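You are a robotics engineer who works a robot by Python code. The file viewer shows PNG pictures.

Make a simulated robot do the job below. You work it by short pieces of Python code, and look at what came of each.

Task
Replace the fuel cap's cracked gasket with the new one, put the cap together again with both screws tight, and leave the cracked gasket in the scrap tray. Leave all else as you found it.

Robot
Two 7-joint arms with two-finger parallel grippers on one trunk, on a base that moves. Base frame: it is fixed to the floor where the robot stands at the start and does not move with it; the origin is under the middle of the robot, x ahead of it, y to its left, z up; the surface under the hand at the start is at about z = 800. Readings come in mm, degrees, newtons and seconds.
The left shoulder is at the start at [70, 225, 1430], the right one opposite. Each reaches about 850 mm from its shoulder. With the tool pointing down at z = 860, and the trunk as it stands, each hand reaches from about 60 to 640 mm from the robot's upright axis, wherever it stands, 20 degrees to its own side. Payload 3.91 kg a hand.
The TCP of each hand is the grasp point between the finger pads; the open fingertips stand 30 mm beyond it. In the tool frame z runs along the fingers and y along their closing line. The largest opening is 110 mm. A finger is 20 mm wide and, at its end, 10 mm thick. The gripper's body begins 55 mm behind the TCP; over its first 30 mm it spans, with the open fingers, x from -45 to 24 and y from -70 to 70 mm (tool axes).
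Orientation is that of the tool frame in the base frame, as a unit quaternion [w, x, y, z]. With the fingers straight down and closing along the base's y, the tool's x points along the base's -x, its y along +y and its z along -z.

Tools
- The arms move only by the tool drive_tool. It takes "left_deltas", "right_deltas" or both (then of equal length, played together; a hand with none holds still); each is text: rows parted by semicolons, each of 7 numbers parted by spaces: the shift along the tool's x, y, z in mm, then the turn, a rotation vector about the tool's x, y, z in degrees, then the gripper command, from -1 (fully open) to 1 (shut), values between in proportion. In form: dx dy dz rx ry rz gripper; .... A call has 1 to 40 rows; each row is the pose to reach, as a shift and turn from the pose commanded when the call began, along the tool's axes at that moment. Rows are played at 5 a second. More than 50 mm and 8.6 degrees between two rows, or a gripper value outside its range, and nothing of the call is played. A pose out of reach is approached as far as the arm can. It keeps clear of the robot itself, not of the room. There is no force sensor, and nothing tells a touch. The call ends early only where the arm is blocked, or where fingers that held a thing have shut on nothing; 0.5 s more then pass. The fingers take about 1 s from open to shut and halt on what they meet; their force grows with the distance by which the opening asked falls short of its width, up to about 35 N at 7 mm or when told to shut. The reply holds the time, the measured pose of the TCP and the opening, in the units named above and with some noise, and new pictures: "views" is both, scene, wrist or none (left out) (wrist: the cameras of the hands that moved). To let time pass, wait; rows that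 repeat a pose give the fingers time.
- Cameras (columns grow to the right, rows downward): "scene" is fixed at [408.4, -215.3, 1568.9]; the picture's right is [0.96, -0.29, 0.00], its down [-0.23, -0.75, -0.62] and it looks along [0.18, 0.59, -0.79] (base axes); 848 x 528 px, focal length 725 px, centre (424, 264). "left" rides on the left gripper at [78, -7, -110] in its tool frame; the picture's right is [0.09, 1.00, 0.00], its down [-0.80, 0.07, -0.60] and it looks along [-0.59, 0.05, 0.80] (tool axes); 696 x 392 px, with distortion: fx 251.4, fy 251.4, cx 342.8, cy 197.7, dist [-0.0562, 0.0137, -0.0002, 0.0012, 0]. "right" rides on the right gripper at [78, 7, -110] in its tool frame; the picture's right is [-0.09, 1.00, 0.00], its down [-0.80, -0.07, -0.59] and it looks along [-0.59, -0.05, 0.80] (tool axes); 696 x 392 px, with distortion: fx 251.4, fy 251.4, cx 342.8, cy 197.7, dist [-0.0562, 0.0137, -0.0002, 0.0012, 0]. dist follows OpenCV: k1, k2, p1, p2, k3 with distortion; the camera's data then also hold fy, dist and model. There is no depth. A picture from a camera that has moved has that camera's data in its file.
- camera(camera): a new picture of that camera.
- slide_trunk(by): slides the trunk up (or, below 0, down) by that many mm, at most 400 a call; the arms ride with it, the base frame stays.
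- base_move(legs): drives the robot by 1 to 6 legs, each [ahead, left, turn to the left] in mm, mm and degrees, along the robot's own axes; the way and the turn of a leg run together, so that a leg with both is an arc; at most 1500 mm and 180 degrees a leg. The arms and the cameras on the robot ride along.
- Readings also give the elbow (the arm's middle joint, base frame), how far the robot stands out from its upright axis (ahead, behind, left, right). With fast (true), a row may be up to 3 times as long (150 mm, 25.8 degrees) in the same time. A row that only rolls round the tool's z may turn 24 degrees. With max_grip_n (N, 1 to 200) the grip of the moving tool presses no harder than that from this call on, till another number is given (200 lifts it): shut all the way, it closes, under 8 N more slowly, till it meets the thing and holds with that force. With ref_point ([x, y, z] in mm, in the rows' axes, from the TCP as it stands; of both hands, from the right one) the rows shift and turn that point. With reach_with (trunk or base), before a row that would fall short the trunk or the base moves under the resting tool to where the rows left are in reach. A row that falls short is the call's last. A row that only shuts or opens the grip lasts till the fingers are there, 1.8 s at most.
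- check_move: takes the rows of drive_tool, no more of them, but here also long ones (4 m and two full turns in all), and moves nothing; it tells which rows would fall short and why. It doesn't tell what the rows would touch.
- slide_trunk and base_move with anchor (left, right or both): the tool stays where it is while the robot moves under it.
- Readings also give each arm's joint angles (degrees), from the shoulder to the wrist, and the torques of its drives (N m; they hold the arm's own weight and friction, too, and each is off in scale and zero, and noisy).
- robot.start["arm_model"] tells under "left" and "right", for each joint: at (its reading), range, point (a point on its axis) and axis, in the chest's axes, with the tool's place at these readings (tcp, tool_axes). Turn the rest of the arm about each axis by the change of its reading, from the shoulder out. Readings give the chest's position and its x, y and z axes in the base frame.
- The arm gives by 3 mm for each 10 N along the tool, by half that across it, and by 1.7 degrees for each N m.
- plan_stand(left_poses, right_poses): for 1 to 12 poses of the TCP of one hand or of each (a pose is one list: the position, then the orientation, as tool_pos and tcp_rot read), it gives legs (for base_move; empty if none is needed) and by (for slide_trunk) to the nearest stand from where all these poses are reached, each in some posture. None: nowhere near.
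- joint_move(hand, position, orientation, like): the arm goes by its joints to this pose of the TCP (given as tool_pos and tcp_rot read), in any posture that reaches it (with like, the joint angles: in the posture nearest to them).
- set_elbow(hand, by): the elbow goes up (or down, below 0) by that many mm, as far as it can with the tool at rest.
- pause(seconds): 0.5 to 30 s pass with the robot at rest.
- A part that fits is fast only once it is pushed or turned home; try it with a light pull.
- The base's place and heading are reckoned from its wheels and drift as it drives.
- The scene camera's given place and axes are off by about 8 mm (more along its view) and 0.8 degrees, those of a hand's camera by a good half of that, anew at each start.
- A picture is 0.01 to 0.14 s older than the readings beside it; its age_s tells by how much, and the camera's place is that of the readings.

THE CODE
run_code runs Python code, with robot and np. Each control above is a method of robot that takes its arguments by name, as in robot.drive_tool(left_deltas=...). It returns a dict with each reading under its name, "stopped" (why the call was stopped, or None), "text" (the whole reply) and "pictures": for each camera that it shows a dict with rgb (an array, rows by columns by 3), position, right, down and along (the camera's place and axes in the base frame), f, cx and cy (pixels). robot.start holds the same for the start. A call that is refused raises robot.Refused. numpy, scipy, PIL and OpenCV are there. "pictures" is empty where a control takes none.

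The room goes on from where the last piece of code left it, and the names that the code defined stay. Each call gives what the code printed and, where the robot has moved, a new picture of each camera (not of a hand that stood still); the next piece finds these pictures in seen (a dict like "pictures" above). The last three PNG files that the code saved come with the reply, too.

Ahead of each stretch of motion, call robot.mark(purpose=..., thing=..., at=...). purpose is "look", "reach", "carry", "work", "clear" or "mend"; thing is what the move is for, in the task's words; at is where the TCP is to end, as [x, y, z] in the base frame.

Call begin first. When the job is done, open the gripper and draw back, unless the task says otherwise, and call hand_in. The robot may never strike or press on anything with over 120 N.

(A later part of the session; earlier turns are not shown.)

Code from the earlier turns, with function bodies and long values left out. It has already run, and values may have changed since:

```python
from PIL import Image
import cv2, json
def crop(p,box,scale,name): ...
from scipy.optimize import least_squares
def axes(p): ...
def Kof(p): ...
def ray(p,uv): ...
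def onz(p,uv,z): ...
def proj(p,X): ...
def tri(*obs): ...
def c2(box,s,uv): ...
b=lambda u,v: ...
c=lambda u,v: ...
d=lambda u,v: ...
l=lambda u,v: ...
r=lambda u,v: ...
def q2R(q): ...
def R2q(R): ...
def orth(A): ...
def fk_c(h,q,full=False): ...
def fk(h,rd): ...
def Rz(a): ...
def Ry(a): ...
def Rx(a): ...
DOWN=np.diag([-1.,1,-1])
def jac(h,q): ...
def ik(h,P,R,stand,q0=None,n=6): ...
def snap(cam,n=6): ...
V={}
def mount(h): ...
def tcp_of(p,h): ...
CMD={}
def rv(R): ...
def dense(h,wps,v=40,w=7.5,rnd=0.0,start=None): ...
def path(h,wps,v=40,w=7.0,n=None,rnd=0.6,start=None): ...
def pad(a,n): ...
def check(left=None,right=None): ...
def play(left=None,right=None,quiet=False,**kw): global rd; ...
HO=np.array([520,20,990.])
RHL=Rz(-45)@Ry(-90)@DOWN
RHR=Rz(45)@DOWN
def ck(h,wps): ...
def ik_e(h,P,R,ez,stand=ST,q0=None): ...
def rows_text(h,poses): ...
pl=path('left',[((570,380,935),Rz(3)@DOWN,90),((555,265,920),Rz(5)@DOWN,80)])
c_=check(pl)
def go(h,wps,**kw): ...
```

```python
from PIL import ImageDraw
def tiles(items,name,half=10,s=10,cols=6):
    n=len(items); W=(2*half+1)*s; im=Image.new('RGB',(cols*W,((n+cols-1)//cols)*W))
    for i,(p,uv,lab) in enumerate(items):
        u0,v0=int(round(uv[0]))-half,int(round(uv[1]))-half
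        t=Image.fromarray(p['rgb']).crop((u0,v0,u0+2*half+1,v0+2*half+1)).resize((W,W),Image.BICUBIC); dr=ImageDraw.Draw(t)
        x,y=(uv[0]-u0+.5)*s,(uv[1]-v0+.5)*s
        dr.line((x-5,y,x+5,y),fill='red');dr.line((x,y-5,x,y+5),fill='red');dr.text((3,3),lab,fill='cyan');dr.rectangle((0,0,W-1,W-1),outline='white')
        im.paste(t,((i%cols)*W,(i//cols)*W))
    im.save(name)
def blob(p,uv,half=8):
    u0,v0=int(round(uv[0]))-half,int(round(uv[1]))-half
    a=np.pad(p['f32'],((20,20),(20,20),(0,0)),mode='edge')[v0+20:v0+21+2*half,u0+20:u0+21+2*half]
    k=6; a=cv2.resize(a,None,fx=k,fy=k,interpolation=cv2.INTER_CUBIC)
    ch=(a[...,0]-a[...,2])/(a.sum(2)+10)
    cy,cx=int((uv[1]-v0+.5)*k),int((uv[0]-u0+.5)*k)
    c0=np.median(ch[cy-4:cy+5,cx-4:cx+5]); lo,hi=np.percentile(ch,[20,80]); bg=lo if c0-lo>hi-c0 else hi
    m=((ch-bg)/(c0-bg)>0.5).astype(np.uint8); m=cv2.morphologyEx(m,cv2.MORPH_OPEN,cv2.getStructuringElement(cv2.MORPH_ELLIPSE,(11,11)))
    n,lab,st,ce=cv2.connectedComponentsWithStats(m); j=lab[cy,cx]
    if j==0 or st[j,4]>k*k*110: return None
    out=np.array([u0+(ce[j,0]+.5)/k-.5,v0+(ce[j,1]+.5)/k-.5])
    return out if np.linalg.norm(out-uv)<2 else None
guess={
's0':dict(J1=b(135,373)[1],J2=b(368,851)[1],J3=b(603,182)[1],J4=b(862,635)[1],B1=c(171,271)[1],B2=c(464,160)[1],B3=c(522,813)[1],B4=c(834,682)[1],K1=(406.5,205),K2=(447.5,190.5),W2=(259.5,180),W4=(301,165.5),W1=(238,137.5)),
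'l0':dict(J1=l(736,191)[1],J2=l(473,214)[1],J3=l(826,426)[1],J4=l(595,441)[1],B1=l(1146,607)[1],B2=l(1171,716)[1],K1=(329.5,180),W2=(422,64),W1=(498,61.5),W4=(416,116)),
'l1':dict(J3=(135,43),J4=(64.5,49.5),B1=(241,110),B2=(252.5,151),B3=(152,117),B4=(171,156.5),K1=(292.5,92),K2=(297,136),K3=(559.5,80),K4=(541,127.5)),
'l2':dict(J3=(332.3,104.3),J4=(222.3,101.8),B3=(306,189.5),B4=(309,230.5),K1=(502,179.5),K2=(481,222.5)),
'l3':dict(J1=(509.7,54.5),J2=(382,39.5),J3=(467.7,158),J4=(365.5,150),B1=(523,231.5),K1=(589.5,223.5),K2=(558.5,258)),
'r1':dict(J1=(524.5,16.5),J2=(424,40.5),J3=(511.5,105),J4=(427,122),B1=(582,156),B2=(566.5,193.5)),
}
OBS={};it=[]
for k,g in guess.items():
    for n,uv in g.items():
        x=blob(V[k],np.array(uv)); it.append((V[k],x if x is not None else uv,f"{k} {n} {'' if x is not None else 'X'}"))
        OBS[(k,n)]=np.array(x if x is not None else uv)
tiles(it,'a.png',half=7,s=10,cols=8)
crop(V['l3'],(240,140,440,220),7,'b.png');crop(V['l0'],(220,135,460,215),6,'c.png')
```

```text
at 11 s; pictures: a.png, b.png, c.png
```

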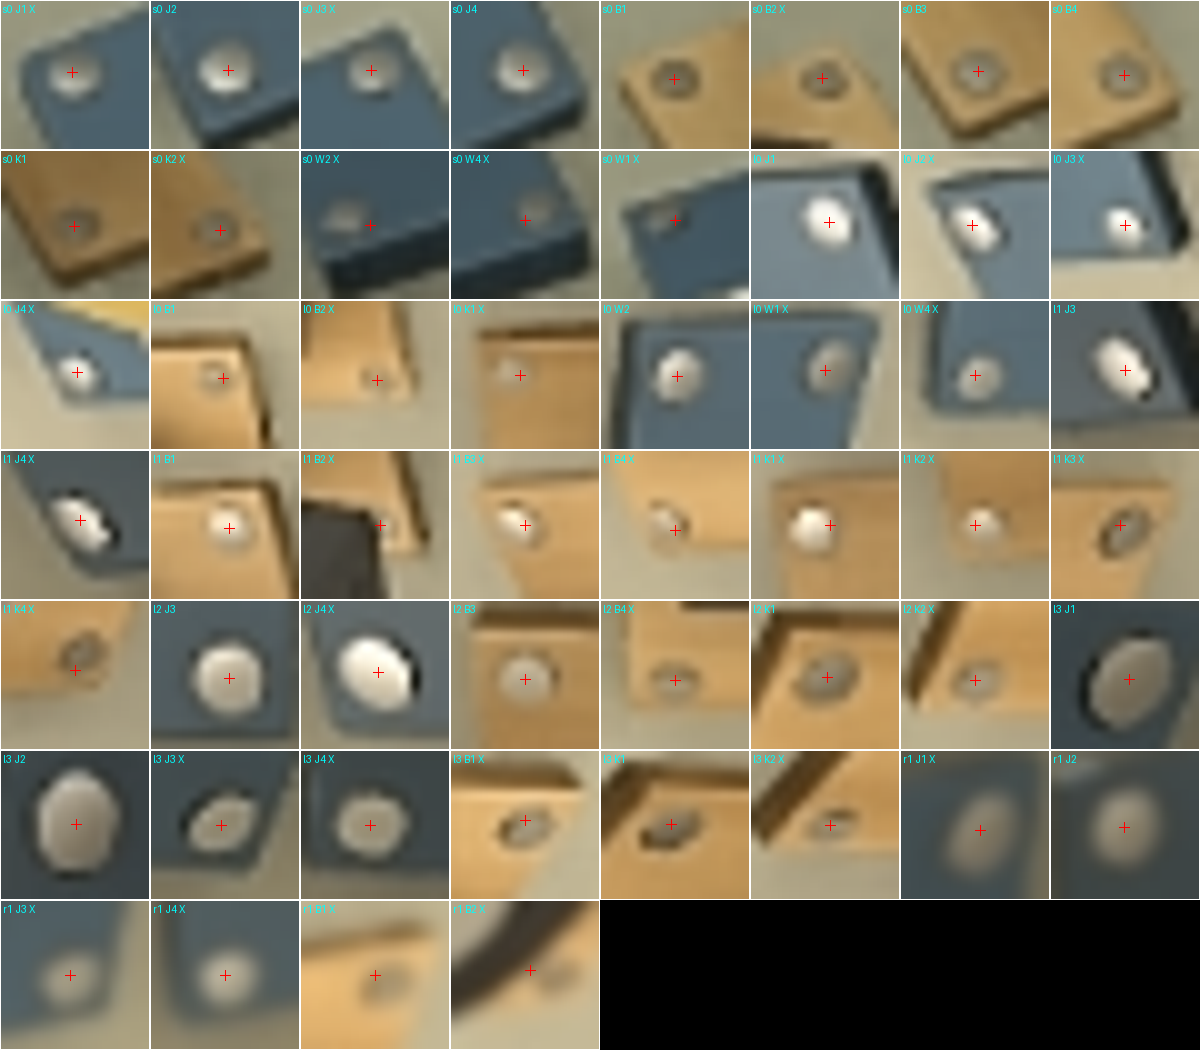

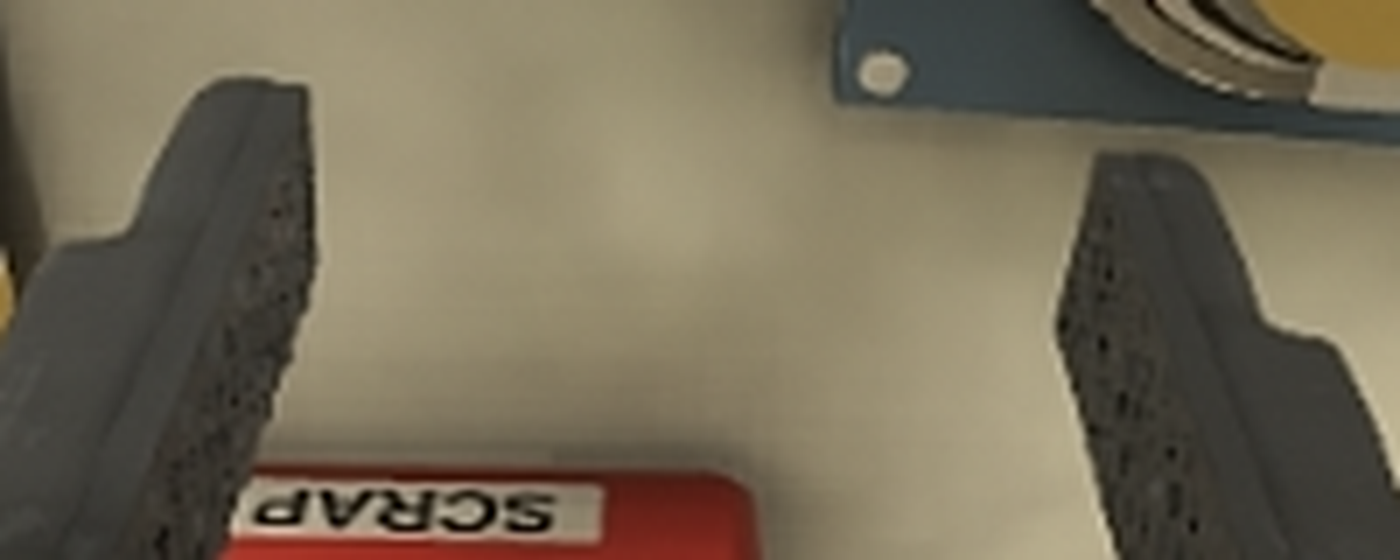

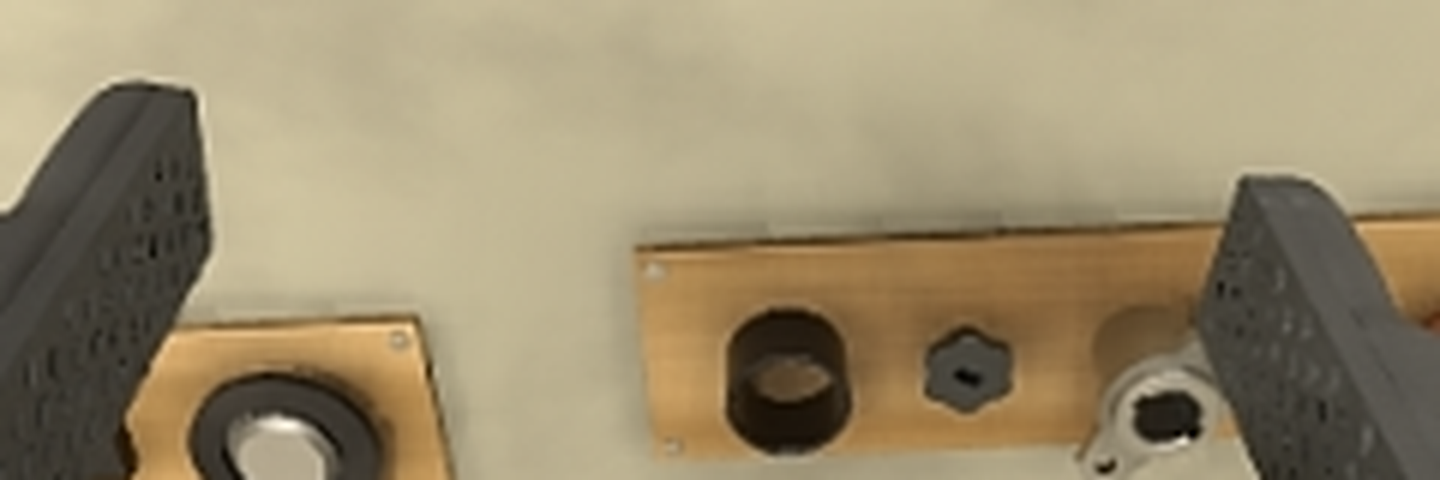

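```python
for k,n,dx,dy in [('s0','W2',-2.6,-.8),('s0','W4',.7,-.6),('s0','W1',-1.1,-.1),('s0','J1',.1,.2),('l0','B1',-.7,-.2),('l0','K1',-.7,-.3),('l0','W1',.4,-.2),('l0','W4',.5,.2),
 ('l1','J3',-.3,-.1),('l1','J4',0,.4),('l1','B1',-.1,-.2),('l1','B3',-.7,0),('l1','B4',-.6,-.6),('l1','K1',-1.5,.4),('l1','K2',.6,.1),('l3','B1',.3,.7),('l3','K1',0,.4),('r1','B1',1.1,.7),('r1','B2',2.5,.7),('r1','J3',0,.4),('r1','J4',.2,.2)]:
    OBS[(k,n)]=OBS[(k,n)]+[dx,dy]
for k in [('l1','B2'),('l1','K3'),('l1','K4')]: OBS.pop(k)
OBS[('l0','K2')]=np.array(c2((220,135),6,(672,446)))
OBS[('r0','J1')]=np.array(r(948,131)[1]);OBS[('r0','J3')]=np.array(r(896,348)[1]);OBS[('r0','B1')]=np.array(r(1120,472)[1])
OBS[('l2','SL')]=np.array(c2((215,0),9,(533,478)));OBS[('l2','SR')]=np.array(c2((215,0),9,(232,477)))
FING=[]
for box,s_,w_,pts in [((240,140),7,70.2,[(307,86),(317,272),(1097,153),(1056,328)]),((220,135),6,109.7,[(194,90),(213,252),(1243,176),(1196,320)])]:
    for uv,(sx,sy) in zip(pts,[(1,-1),(-1,-1),(1,1),(-1,1)]): FING.append(('left',np.array(c2(box,s_,uv)),sx,sy*w_/2))
def adj(p,e):
    A=axes(p); q=dict(p); q['position']=p['position']+A@e[:3]; A2=A@cv2.Rodrigues(np.radians(e[3:6]))[0]
    q['right'],q['down'],q['along']=A2.T; return q
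def toolcam(h,e):
    t,A=mount(h); p=dict(V['l0']); p['position']=t; p['right'],p['down'],p['along']=A.T; return adj(p,e)
for h,uv,sx,y in FING: print(uv,proj(toolcam(h,np.zeros(6)),(10*sx,y,30)))
crop(V['r2'],(215,125,465,200),5.5,'a.png');crop(V['r0'],(215,125,465,200),5.5,'c.png');crop(V['l3'],(405,70,490,160),11,'b.png')
```

```text
[283.36 151.79] [286.48 146.95]
[284.79 178.36] [287.77 175.18]
[396.21 161.36] [400.77 156.02]
[390.36 186.36] [394.13 183.05]
[251.83 149.5 ] [253.79 144.54]
[255.  176.5] [257.39 173.  ]
[426.67 163.83] [431.71 158.65]
[418.83 187.83] [423.03 185.25]
at 11 s; pictures: a.png, c.png, b.png
```

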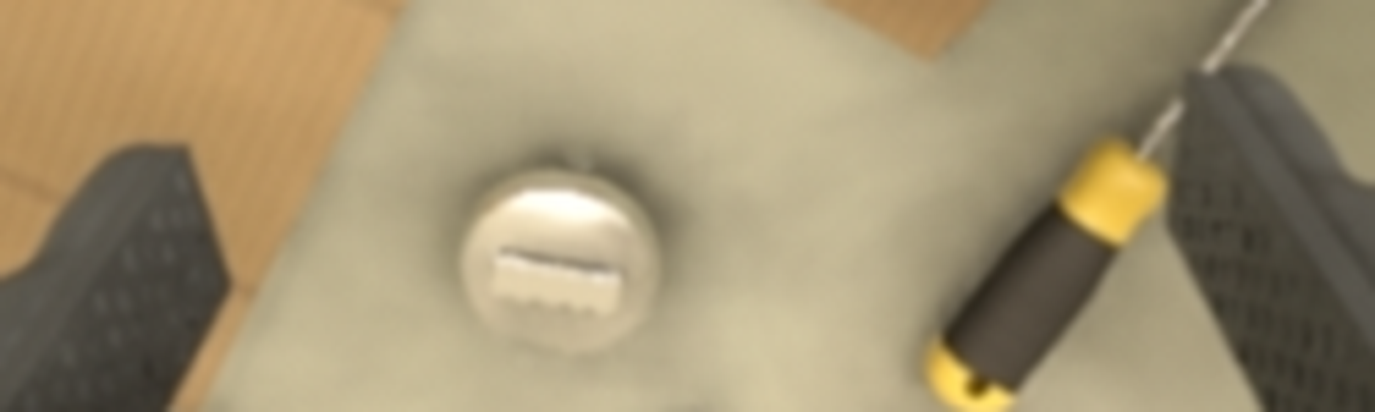

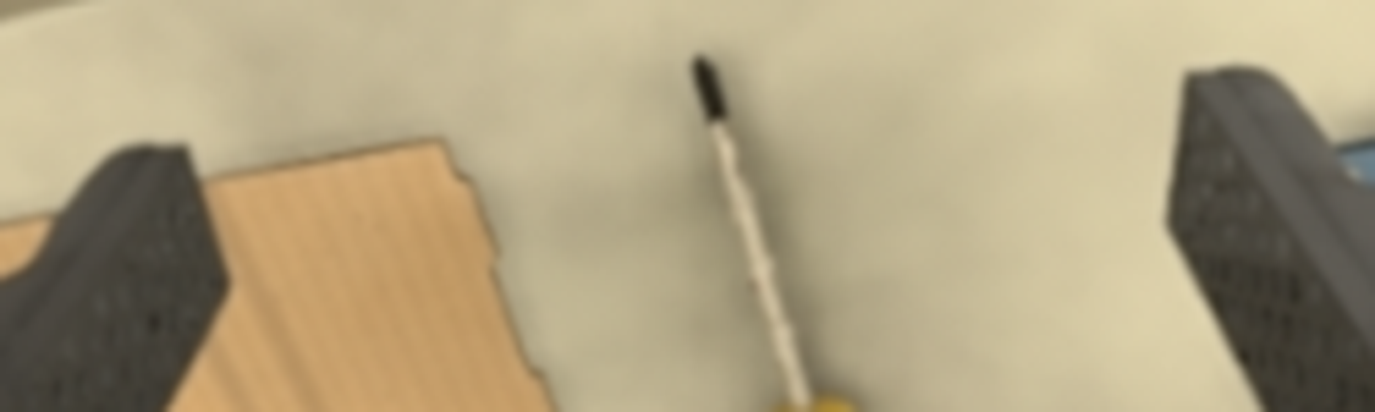

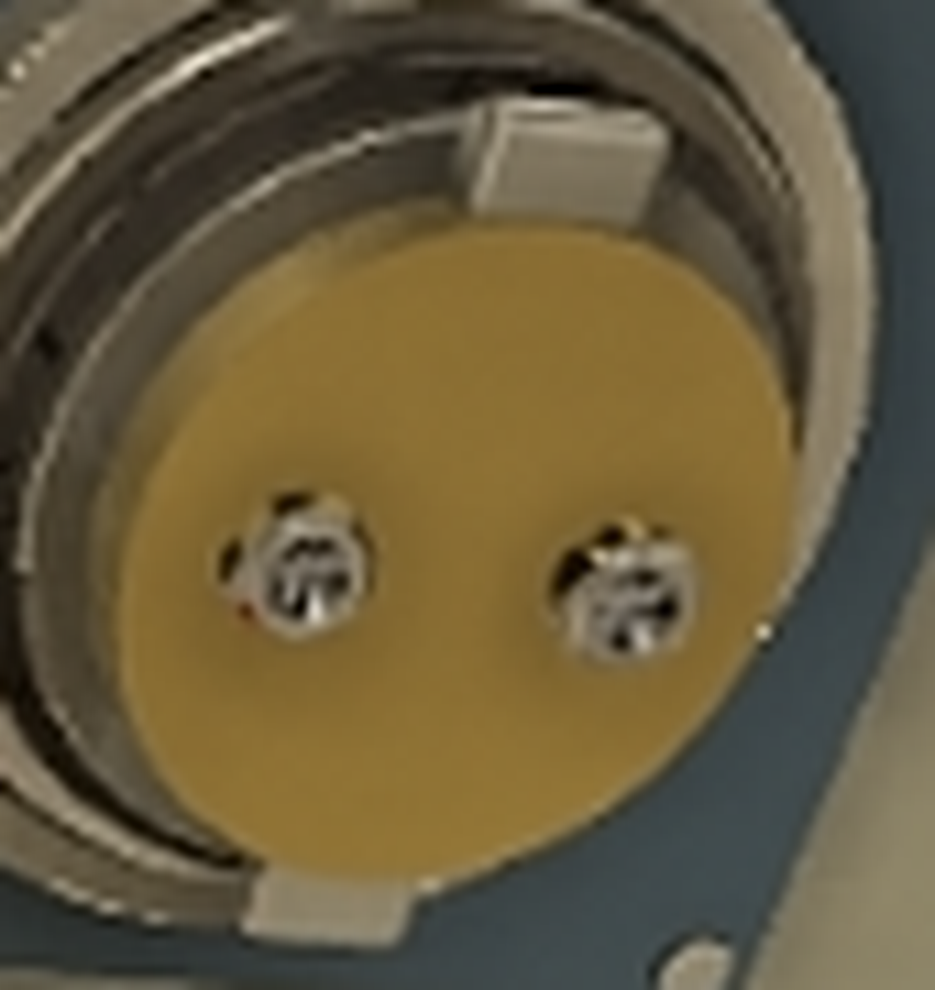

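```python
for uv,(sx,sy) in zip([(188,144),(232,285),(1185,72),(1164,221)],[(1,-1),(-1,-1),(1,1),(-1,1)]): FING.append(('right',np.array(c2((215,125),5.5,uv)),sx,sy*109.8/2))
OBS[('l3','SR')]=np.array(c2((405,70),11,(311,578)));OBS[('l3','SL')]=np.array(c2((405,70),11,(636,606)))
OBS[('s0','SL')]=np.array(c2((360,325),12,(423,262)));OBS[('s0','SR')]=np.array(c2((360,325),12,(521,445)))
OBS[('l0','SL')]=np.array(c2((110,75),10,(458,566)));OBS[('l0','SR')]=np.array(c2((110,75),10,(310,574)))
CAM={'l':'left','r':'right','s':'scene'}
def fproj(p,X):
    c_=(np.atleast_2d(X)-p['position'])@np.array([p['right'],p['down'],p['along']]).T
    x,y=c_[:,0]/c_[:,2],c_[:,1]/c_[:,2]
    if 'dist' in p:
        k1,k2,p1,p2,_=p['dist']; r2=x*x+y*y; f=1+k1*r2+k2*r2*r2
        x,y=x*f+2*p1*x*y+p2*(r2+2*x*x),y*f+p1*(r2+2*y*y)+2*p2*x*y
    return np.c_[p['f']*x+p['cx'],p['f']*y+p['cy']]
LM={}
def BA(sp=0.5,sr=0.08,verbose=True):
    global ERR,VC,FPAR
    views=sorted({k for k,n in OBS}); names=sorted({n for k,n in OBS if sum(m==n for _,m in OBS)>1})
    X0=np.array([LM[n] if n in LM else tri(*[(V[k],uv) for (k,m),uv in OBS.items() if m==n])[0] for n in names])
    by={k:([names.index(n) for (kk,n) in OBS if kk==k and n in names],np.array([uv for (kk,n),uv in OBS.items() if kk==k and n in names])) for k in views}
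    def unpack(x):
        E={'left':x[0:6],'right':x[6:12],'scene':x[12:18]}; ve=x[23:23+6*len(views)].reshape(-1,6); cams={}
        for i,k in enumerate(views):
            q=adj(V[k],E[CAM[k[0]]]+ve[i])
            if k in('l0','r0'):
                Q=Rz(x[20]); q['position']=Q@q['position']+[x[18],x[19],0]
                for a in('right','down','along'): q[a]=Q@q[a]
            cams[k]=q
        return E,ve,cams,x[23+6*len(views):].reshape(-1,3)
    def f(x):
        E,ve,cams,X=unpack(x); out=[]
        for k in views: out.append(((fproj(cams[k],X[by[k][0]])-by[k][1])/0.35).ravel())
        tc={h:toolcam(h,E[h]) for h in('left','right')}
        for h,uv,sx,y in FING: out.append((fproj(tc[h],np.array([(9.4+x[21])*sx,y,30+x[22]]))[0]-uv)/0.5)
        pr=np.array([3,3,3,.4,.4,.4])
        out+=[E['left']/pr,E['right']/pr,E['scene']/pr/2.5,x[18:21]/[3,3,.3],x[21:23]/[.7,.7],(ve/[sp,sp,sp,sr,sr,sr]).ravel()]
        for g in('J','B','K','W'):
            z=X[[i for i,n in enumerate(names) if n[0]==g],2]; out.append((z-z.mean())/0.15)
        return np.concatenate(out)
    s=least_squares(f,np.r_[np.zeros(23+6*len(views)),X0.ravel()],loss='soft_l1',f_scale=2)
    ERR,ve,VC,X=unpack(s.x); FPAR=s.x[21:23]; LM.update(zip(names,X)); sd=np.sqrt(np.diag(np.linalg.inv(s.jac.T@s.jac)))
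    if verbose:
        print('cost',s.cost,len(s.fun)-len(s.x));print(ERR,'\nsd',sd[:12],'base',s.x[18:23])
        for i,k in enumerate(views): print(k,ve[i],'rms',np.sqrt(((fproj(VC[k],X[by[k][0]])-by[k][1])**2).mean()).round(2))
        for i,n in enumerate(names): print(n,X[i],sd[23+6*len(views)+3*i:][:3])
BA()
```

```text
cost 21.72266963482169 114
{'left': array([ 2.29, -2.54, -2.35, -0.1 ,  0.02, -0.15]), 'right': array([ 3.41,  4.  ,  3.13, -0.24, -0.21, -0.53]), 'scene': array([-3.75,  5.8 , 17.2 , -0.47,  0.09,  0.86])} 
sd [0.35 0.63 0.66 0.17 0.11 0.09 0.46 0.71 0.7  0.2  0.14 0.11] base [-2.66 -1.83  0.02  0.01 -0.1 ]
l0 [ 0.04  0.08  0.17 -0.05  0.03 -0.03] rms 0.16
l1 [ 0.07  0.07 -0.22  0.01 -0.03 -0.01] rms 0.12
l2 [-0.27 -0.02 -0.06 -0.01 -0.03 -0.  ] rms 0.14
l3 [ 0.26 -0.02 -0.07  0.03  0.03  0.02] rms 0.1
r0 [-0.13 -0.32  0.05  0.05 -0.04 -0.02] rms 0.17
r1 [ 0.03  0.28  0.11 -0.04  0.01  0.  ] rms 0.09
s0 [-0.02  0.02  0.05 -0.    0.    0.01] rms 0.14
B1 [613.47 375.09 803.13] [0.7  0.56 1.07]
B2 [676.94 384.23 803.12] [0.87 0.7  1.08]
B3 [633.59 238.75 803.15] [0.71 0.54 1.08]
B4 [696.74 247.96 803.09] [0.85 0.6  1.08]
J1 [449.67 240.7  805.77] [0.51 0.5  1.  ]
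J2 [463.68 143.93 805.79] [0.5  0.45 1.01]
J3 [536.77 253.3  805.77] [0.57 0.46 0.99]
J4 [550.77 156.27 805.73] [0.58 0.45 1.  ]
K1 [582.99 448.52 802.96] [0.72 0.58 1.11]
K2 [646.25 457.03 802.96] [0.82 0.63 1.12]
SL [498.56 209.58 845.27] [0.46 0.42 0.99]
SR [501.78 187.85 845.53] [0.46 0.42 1.  ]
W1 [379.92 654.05 807.77] [1.03 1.36 1.9 ]
W2 [393.93 557.36 807.79] [0.89 1.04 1.89]
W4 [460.83 566.77 807.77] [0.96 1.09 1.89]
at 11 s; pictures: none, as the robot has not moved
```

```python
def cal(k): return VC[k] if k in VC else adj(V[k],ERR[CAM[k[0]]])
def ortho(p,O,ex,ey,xr,yr,s):
    xs=np.arange(xr[0],xr[1],1/s);ys=np.arange(yr[0],yr[1],1/s)
    X=np.array(O)+xs[None,:,None]*np.array(ex)+ys[:,None,None]*np.array(ey)
    uv=fproj(p,X.reshape(-1,3)).reshape(len(ys),len(xs),2).astype(np.float32)
    return np.clip(cv2.remap(p['f32'],uv[...,0],uv[...,1],cv2.INTER_CUBIC),0,255).astype(np.uint8)
def side(p,O,ax,xr,yr,s,grid=10):
    ax=np.array(ax,float);ax/=np.linalg.norm(ax); ey=np.cross(ax,np.array(O)-p['position']);ey/=np.linalg.norm(ey)
    im=ortho(p,O,ax,ey,xr,yr,s).copy()
    for x in np.arange(np.ceil(xr[0]/grid)*grid,xr[1],grid):
        for y in np.arange(np.ceil(yr[0]/grid)*grid,yr[1],grid):
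            cv2.circle(im,(int(round((x-xr[0])*s)),int(round((y-yr[0])*s))),1,(255,0,0) if (y==0 or x==0) else (0,255,255),-1)
    return im
tip,e=tri((cal('r0'),c2((215,125),5.5,(697,54))),(cal('r1'),(269,7)),(cal('r2'),(463,99)));print(tip,e)
bt,e=tri((cal('s0'),d(575,290)[1]),(cal('l2'),(90.5,140.5)),(cal('l3'),(222,180)),(cal('r1'),(326,172)));print(bt,e)
ax=(bt-tip)/np.linalg.norm(bt-tip);print(ax,np.degrees(np.arctan2(ax[1],ax[0])),np.degrees(np.arcsin(ax[2])))
Image.fromarray(np.vstack([side(cal(k),tip,ax,(-10,230),(-22,22),5) for k in('s0','l2','l3','r1','r2')])).save('a.png')
```

```text
[423.76  -7.24 802.36] [0.81 0.82 1.45]
[606.64  27.39 813.76] [0.81 1.12 1.22 0.79]
[0.98 0.19 0.06] 10.723511446210013 3.50433445726595
at 11 s; pictures: a.png
```

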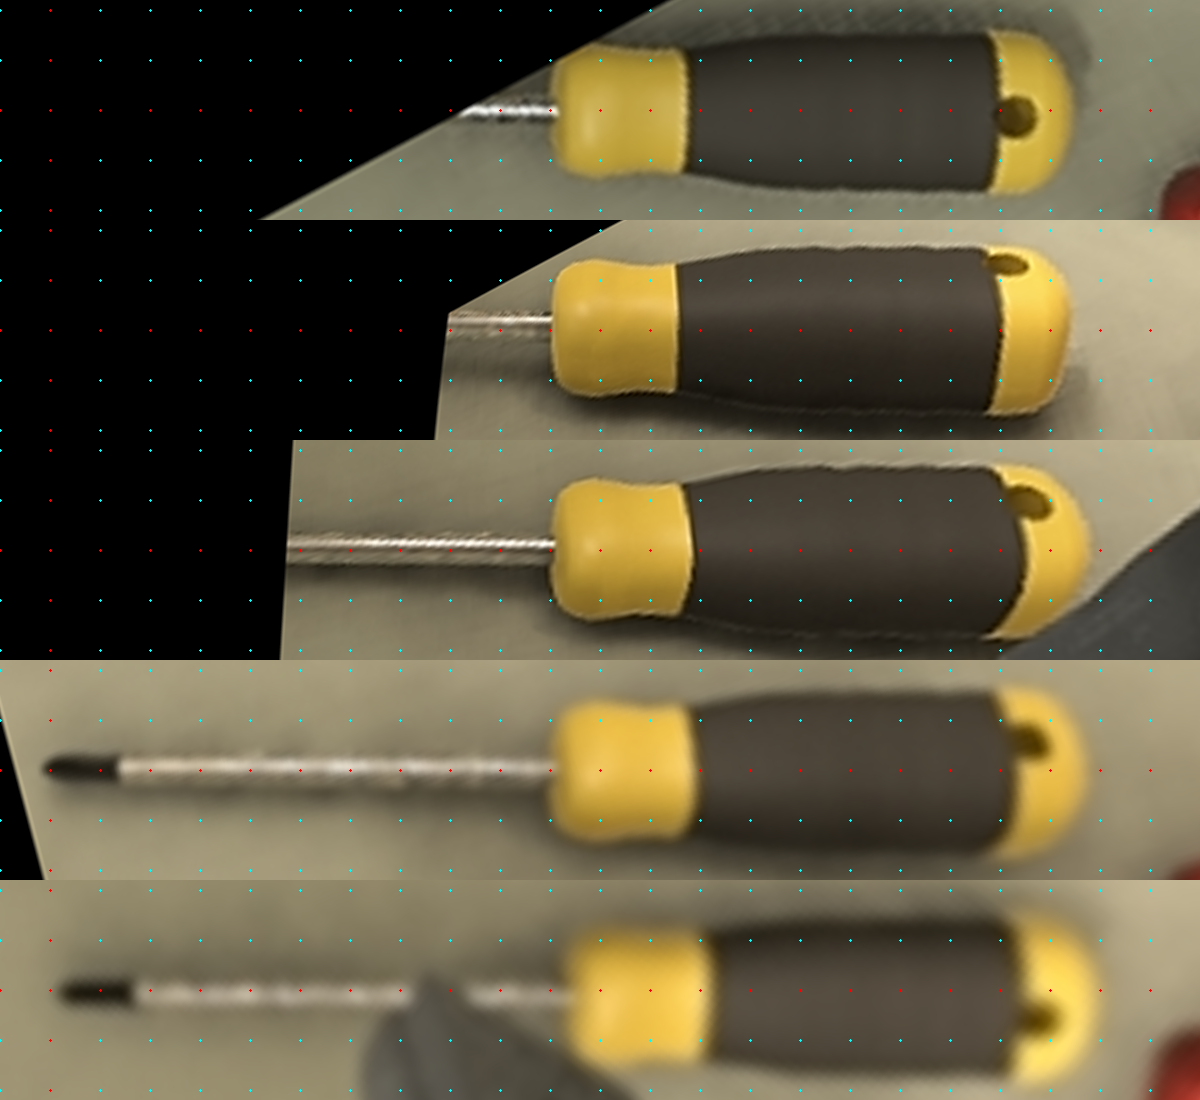

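```python
def meas(h): return tcp_of(robot.camera(camera=h)['pictures'][h],h)
def sync(h):
    P,R=meas(h); CMD[h]=[P,R,CMD[h][2]]
TIP0=np.array([423.2,-7.4,803.]); AX0=Rz(10.75)@Ry(-3.6)@np.array([1.,0,0])
RG=Rz(10.75)@Ry(-3.6)@DOWN; G=TIP0+125*AX0; PG=G-21.5*RG[:,2]; print(G,PG)
sync('left')
go('left',[((545,45,890),RG,60),(PG+[0,0,35],RG,56)],v=30)
V['l4']=snap('left',4);V['s4']=snap('scene',2)
Image.fromarray(np.vstack([side(cal(k),TIP0,AX0,(-10,230),(-32,32),5) for k in('l4','l3','l2')])).save('a.png')
```

```text
[545.76  15.87 810.85] [544.44  15.62 832.31]
left t 13.9 cmd [544.44  15.62 867.31] cam-cmd [ 0.53  0.28 -0.18] [-0.25  0.19 -0.05] read-cam [ 1.03  1.31 -0.12] w 57.2 
   q [6.9, -7.9, -40.1, 70.0, 18.0, -77.5, 33.8] tq [6.82, -5.83, 0.39, 6.82, 0.08, 0.02, -0.07] chest [138.8, 55.1, 1429.9]
at 14 s; pictures: scene, left, a.png
```

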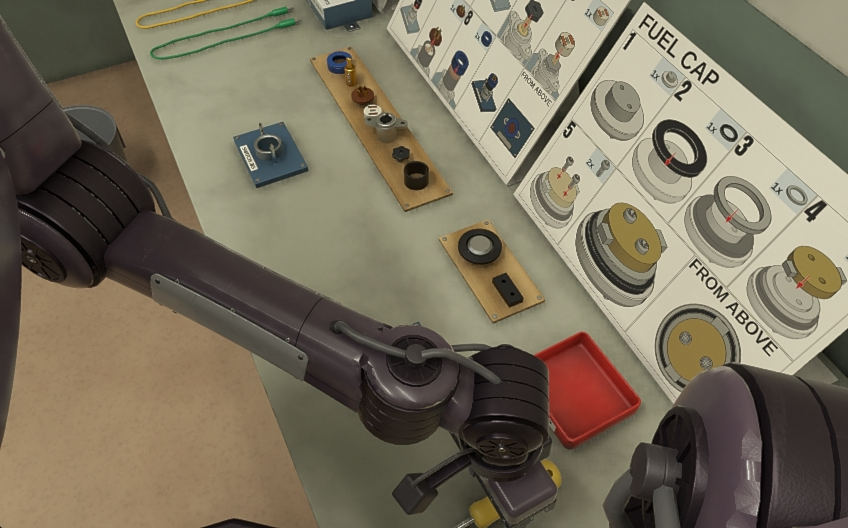

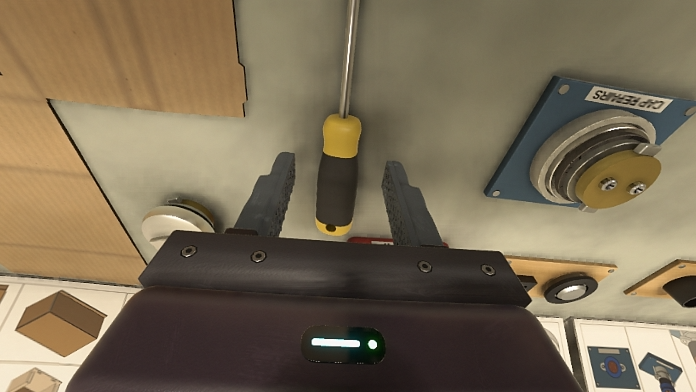

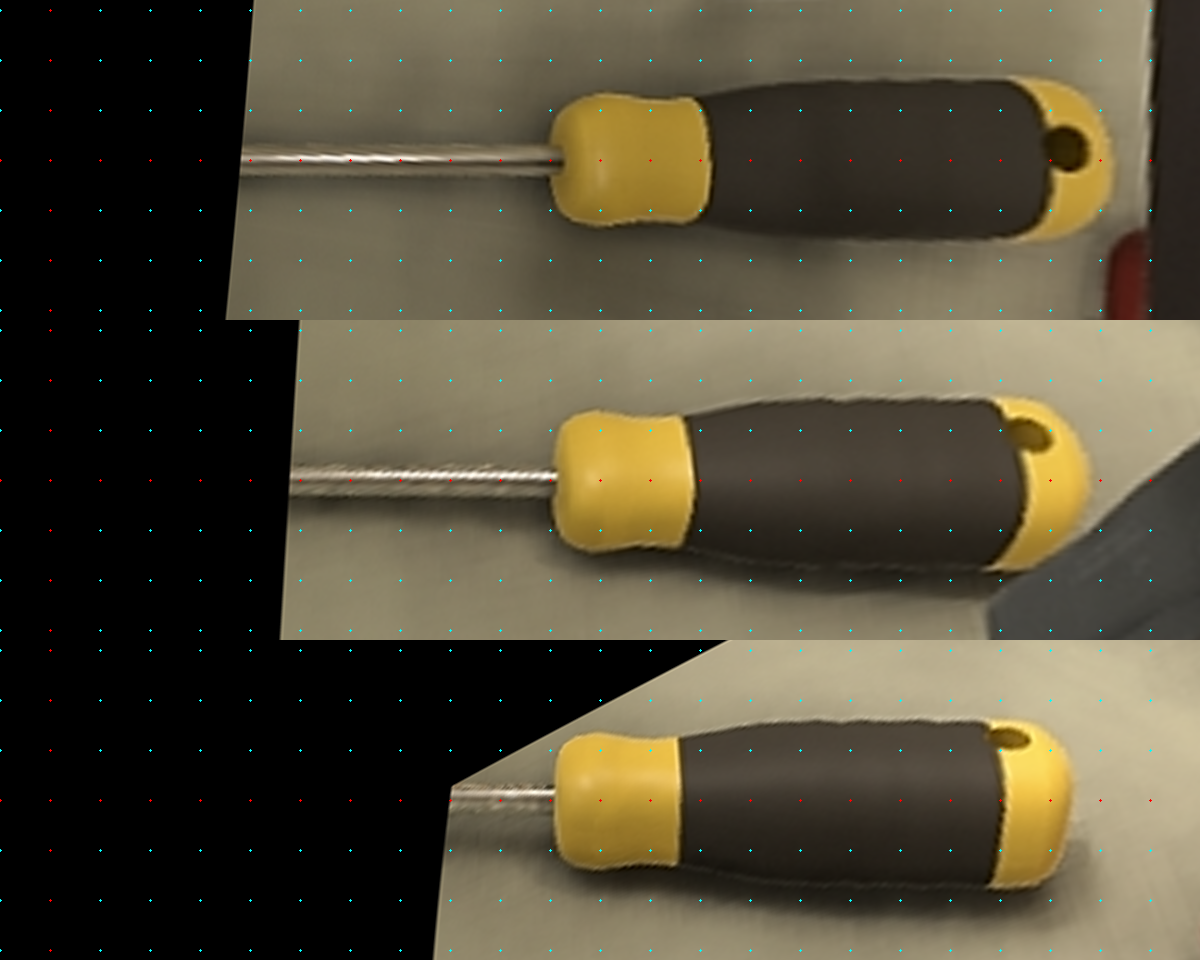

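```python
def grip(h,w,**kw):
    return play(**{h:[(CMD[h][0],CMD[h][1],w)]},**kw)
sync('left')
p=path('left',[(PG+[0,0,0.3],RG,56)],v=14)
play(p+[(p[-1][0],RG,56),(p[-1][0],RG,0)])
V['l5']=snap('left',4)
Image.fromarray(np.vstack([side(cal(k),TIP0,AX0,(-10,230),(-32,32),5) for k in('l4','l5')])).save('a.png')
```

```text
left t 16.3 cmd [544.44  15.62 832.61] cam-cmd [ 1.08 -0.87  0.69] [0.13 0.04 0.06] read-cam [ 0.89  2.25 -0.29] w 28.2 
   q [9.0, -7.9, -40.1, 62.4, 9.7, -71.8, 42.3] tq [7.79, -6.66, 0.44, 6.67, 0.17, 0.05, -0.04] chest [138.8, 55.4, 1429.5]
at 16 s; pictures: scene, left, a.png
```

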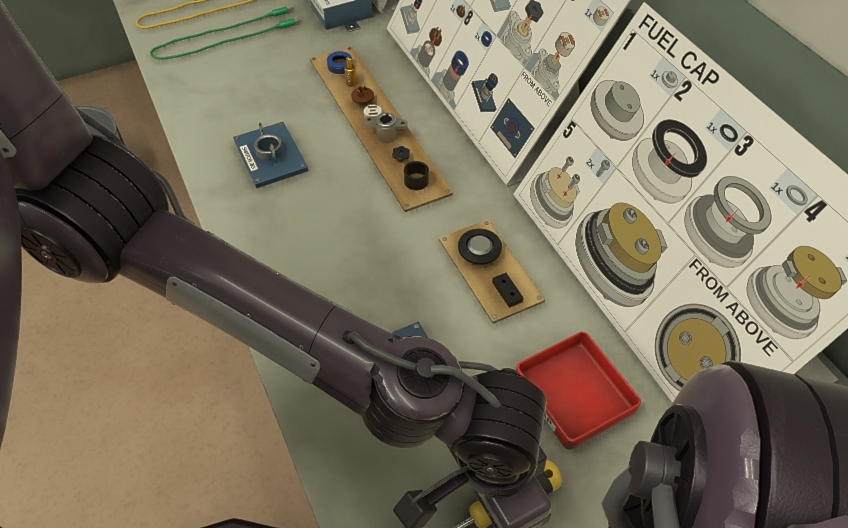

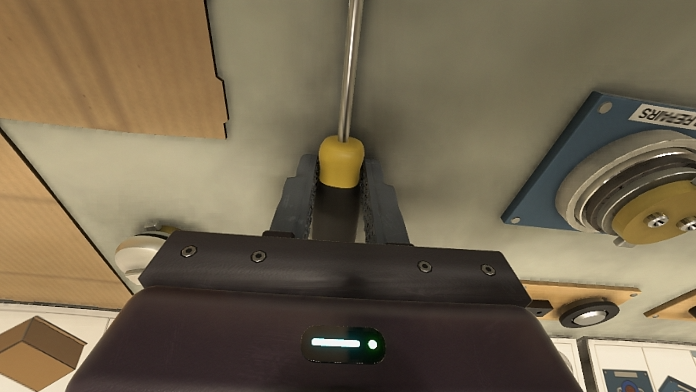

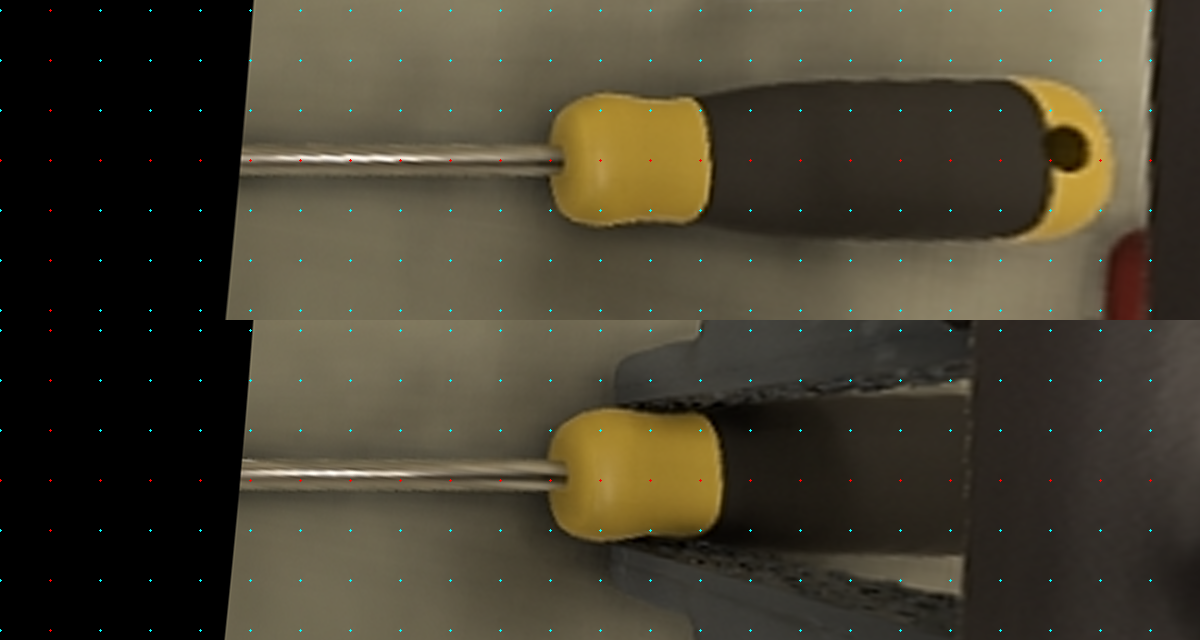

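```python
PG_act,RG_act=tcp_of(V['l5'],'left')
H=np.array([545,60,985.]); HO=H-22.2*RHL[:,2]
sync('left');sync('right')
pl=path('left',[(CMD['left'][0]+[0,0,50],None,0),(HO,RHL,0)],v=25,w=7.5)
for P,R,_ in pl[::2]: print(P,P+R@[125,0,22],P+R@[100,0,-110])
pr=path('right',[(H+[0,0,125],RHR,60)],v=32)
pr=[tuple(CMD['right'])]*(len(pl)+2-len(pr))+pr
print(len(pl),len(pr));c_=check(pl,pr);print(c_)
```

```text
[545.51  14.75 845.26] [424.31  -8.32 815.48] [440.76  -5.49 948.78]
[545.    16.68 885.78] [424.71  -4.05 850.99] [435.38   0.28 984.85]
[542.7   25.31 900.92] [430.72  14.53 842.17] [413.7   28.08 974.74]
[540.37  34.07 915.54] [442.6   30.45 834.69] [400.07  55.91 959.55]
[538.04  42.84 930.16] [459.53  43.13 830.44] [395.22  82.45 941.65]
[535.71  51.6  944.79] [480.28  52.31 830.61] [399.31 106.58 923.07]
[533.38  60.36 959.41] [503.42  57.98 836.1 ] [411.94 127.35 905.87]
[531.05  69.13 974.03] [527.37  60.33 847.47] [432.18 144.   892.06]
[529.3  75.7 985. ] [544.86  60.14 860.  ] [451.52 153.48 885.  ]
17 19
every row is in reach
at 16 s; pictures: scene
```

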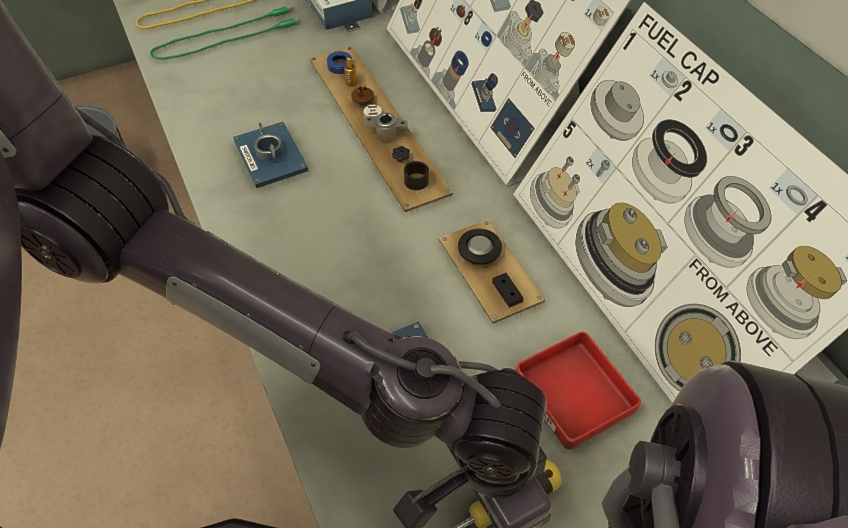

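```python
robot.mark(purpose='carry',thing='screwdriver',at=HO.tolist())
play(pl,pr)
V['l6']=snap('left',4);V['r6']=snap('right',6);V['s6']=snap('scene',2)
PL,RL=tcp_of(V['l6'],'left'); tp=PL+RL@[125,0,22.2]; axd=-RL[:,0]
Image.fromarray(np.vstack([side(cal(k),tp,axd,(-10,240),(-32,32),5) for k in('l6','r6')])).save('a.png')
crop(V['r6'],(240,20,460,220),5,'b.png')
print(proj(cal('r6'),[tp,tp+100*axd,tp+204*axd]))
```

```text
left t 21.3 cmd [529.3  75.7 985. ] cam-cmd [ 0.3   2.09 -0.3 ] [-0.39 -0.14  0.16] read-cam [0.4  1.31 0.8 ] w 28.2 
   q [2.1, 37.5, -68.3, 90.9, 29.3, 23.6, 29.3] tq [4.97, 1.21, 4.49, 5.86, 1.54, 1.32, -0.05] chest [139.7, 58.2, 1429.2]
right t 21.3 cmd [ 545.   60. 1110.] cam-cmd [-0.39  0.29 -2.98] [-0.11  0.17 -0.21] read-cam [0.69 1.01 1.08] w 59.9 
   q [98.9, 11.1, -110.3, 100.5, -70.4, 5.3, 133.8] tq [15.32, 2.2, 7.31, -0.96, 0.12, 0.08, -0.06] chest [139.7, 58.2, 1429.2]
[[342.25  83.31]
 [341.91 105.31]
 [341.23 151.21]]
at 21 s; pictures: scene, right, left, a.png, b.png
```

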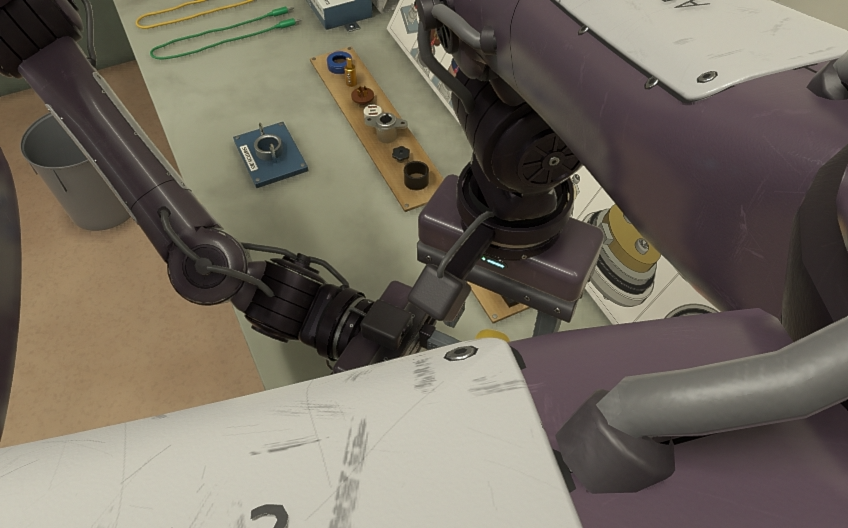

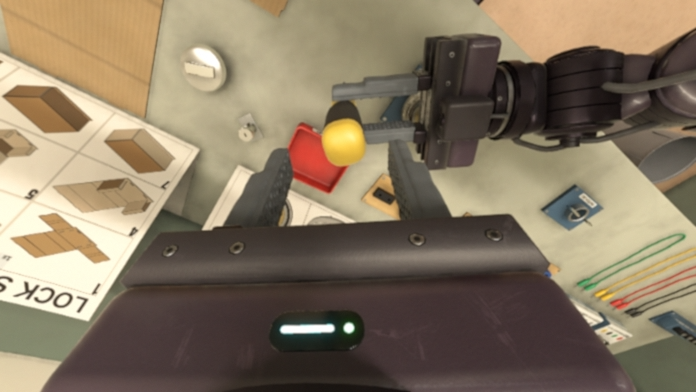

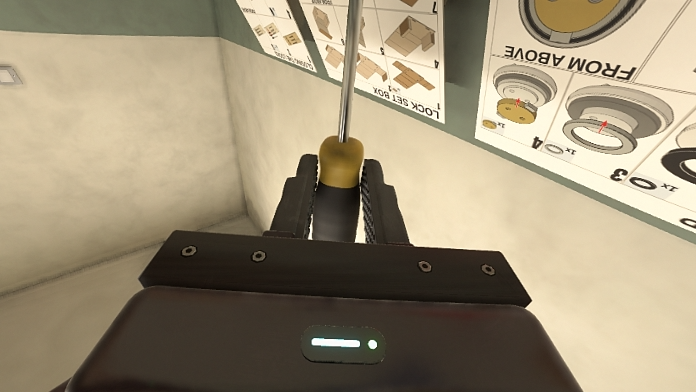

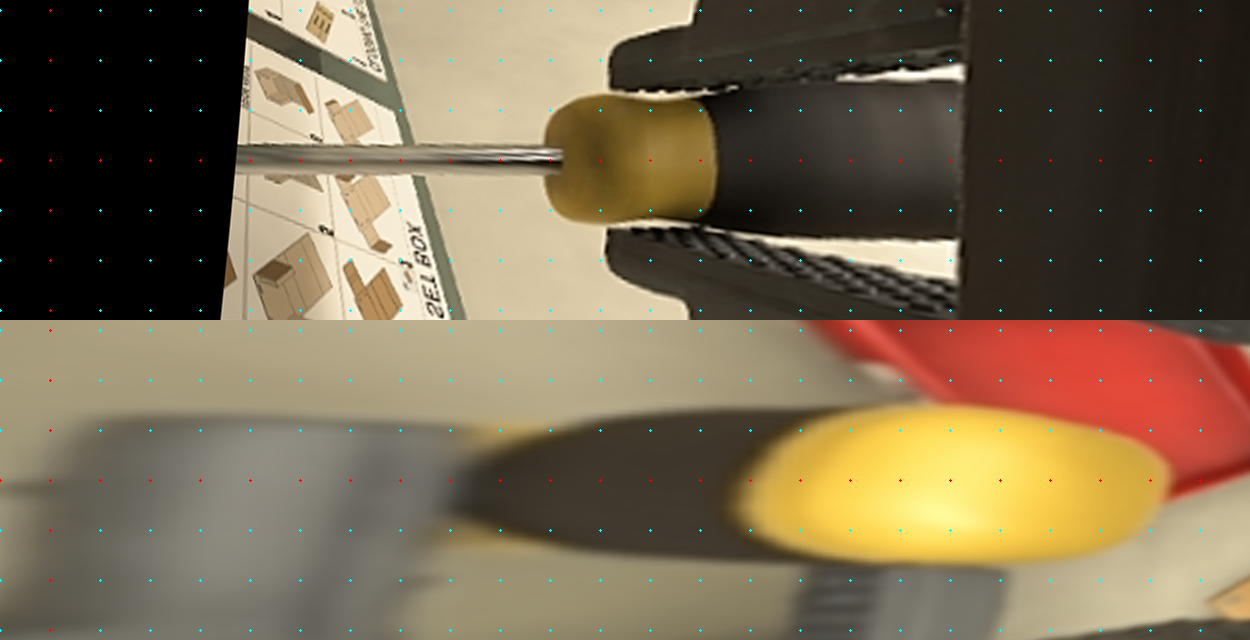

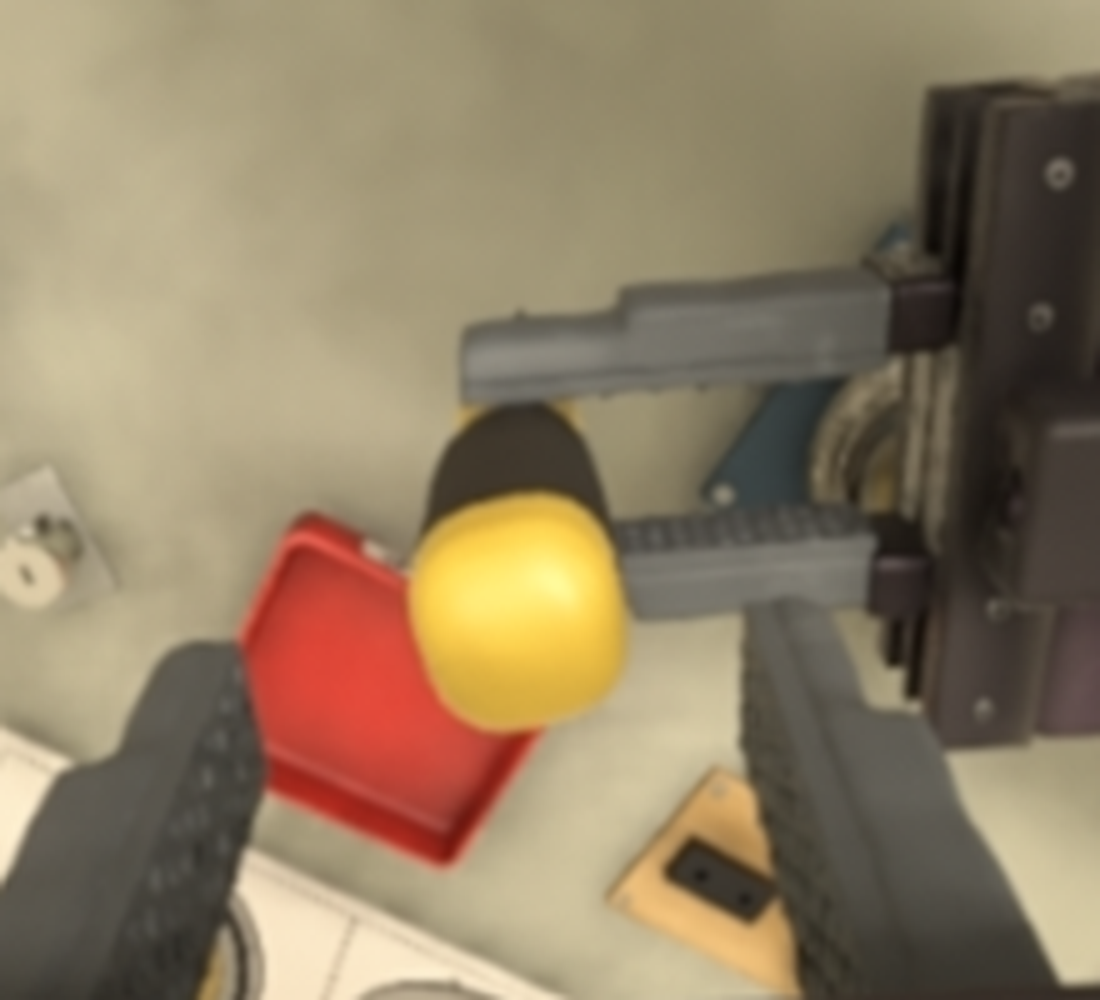

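```python
def addobs(lst,name='a.png',half=8):
    it=[]
    for k,ns in lst:
        for n in ns:
            uv=proj(cal(k),LM[n]); x=blob(V[k],uv)
            if x is not None:
                x2=blob(V[k],x); x=x if x2 is None else x2
            OBS[(k,n)]=np.array(x if x is not None else uv); it.append((V[k],OBS[(k,n)],f"{k} {n} {np.round(x-uv,1) if x is not None else 'X'}"))
    tiles(it,name,half=half,s=10,cols=7)
addobs([('l4',['J1','J2','J4','B1']),('l5',['J2','J4','B1']),('r2',['J1','J2','J3','W1','W2','W4']),('r6',['J4','B3','B4','W1','W2','W4'])])
```

```text
at 21 s; pictures: a.png
```

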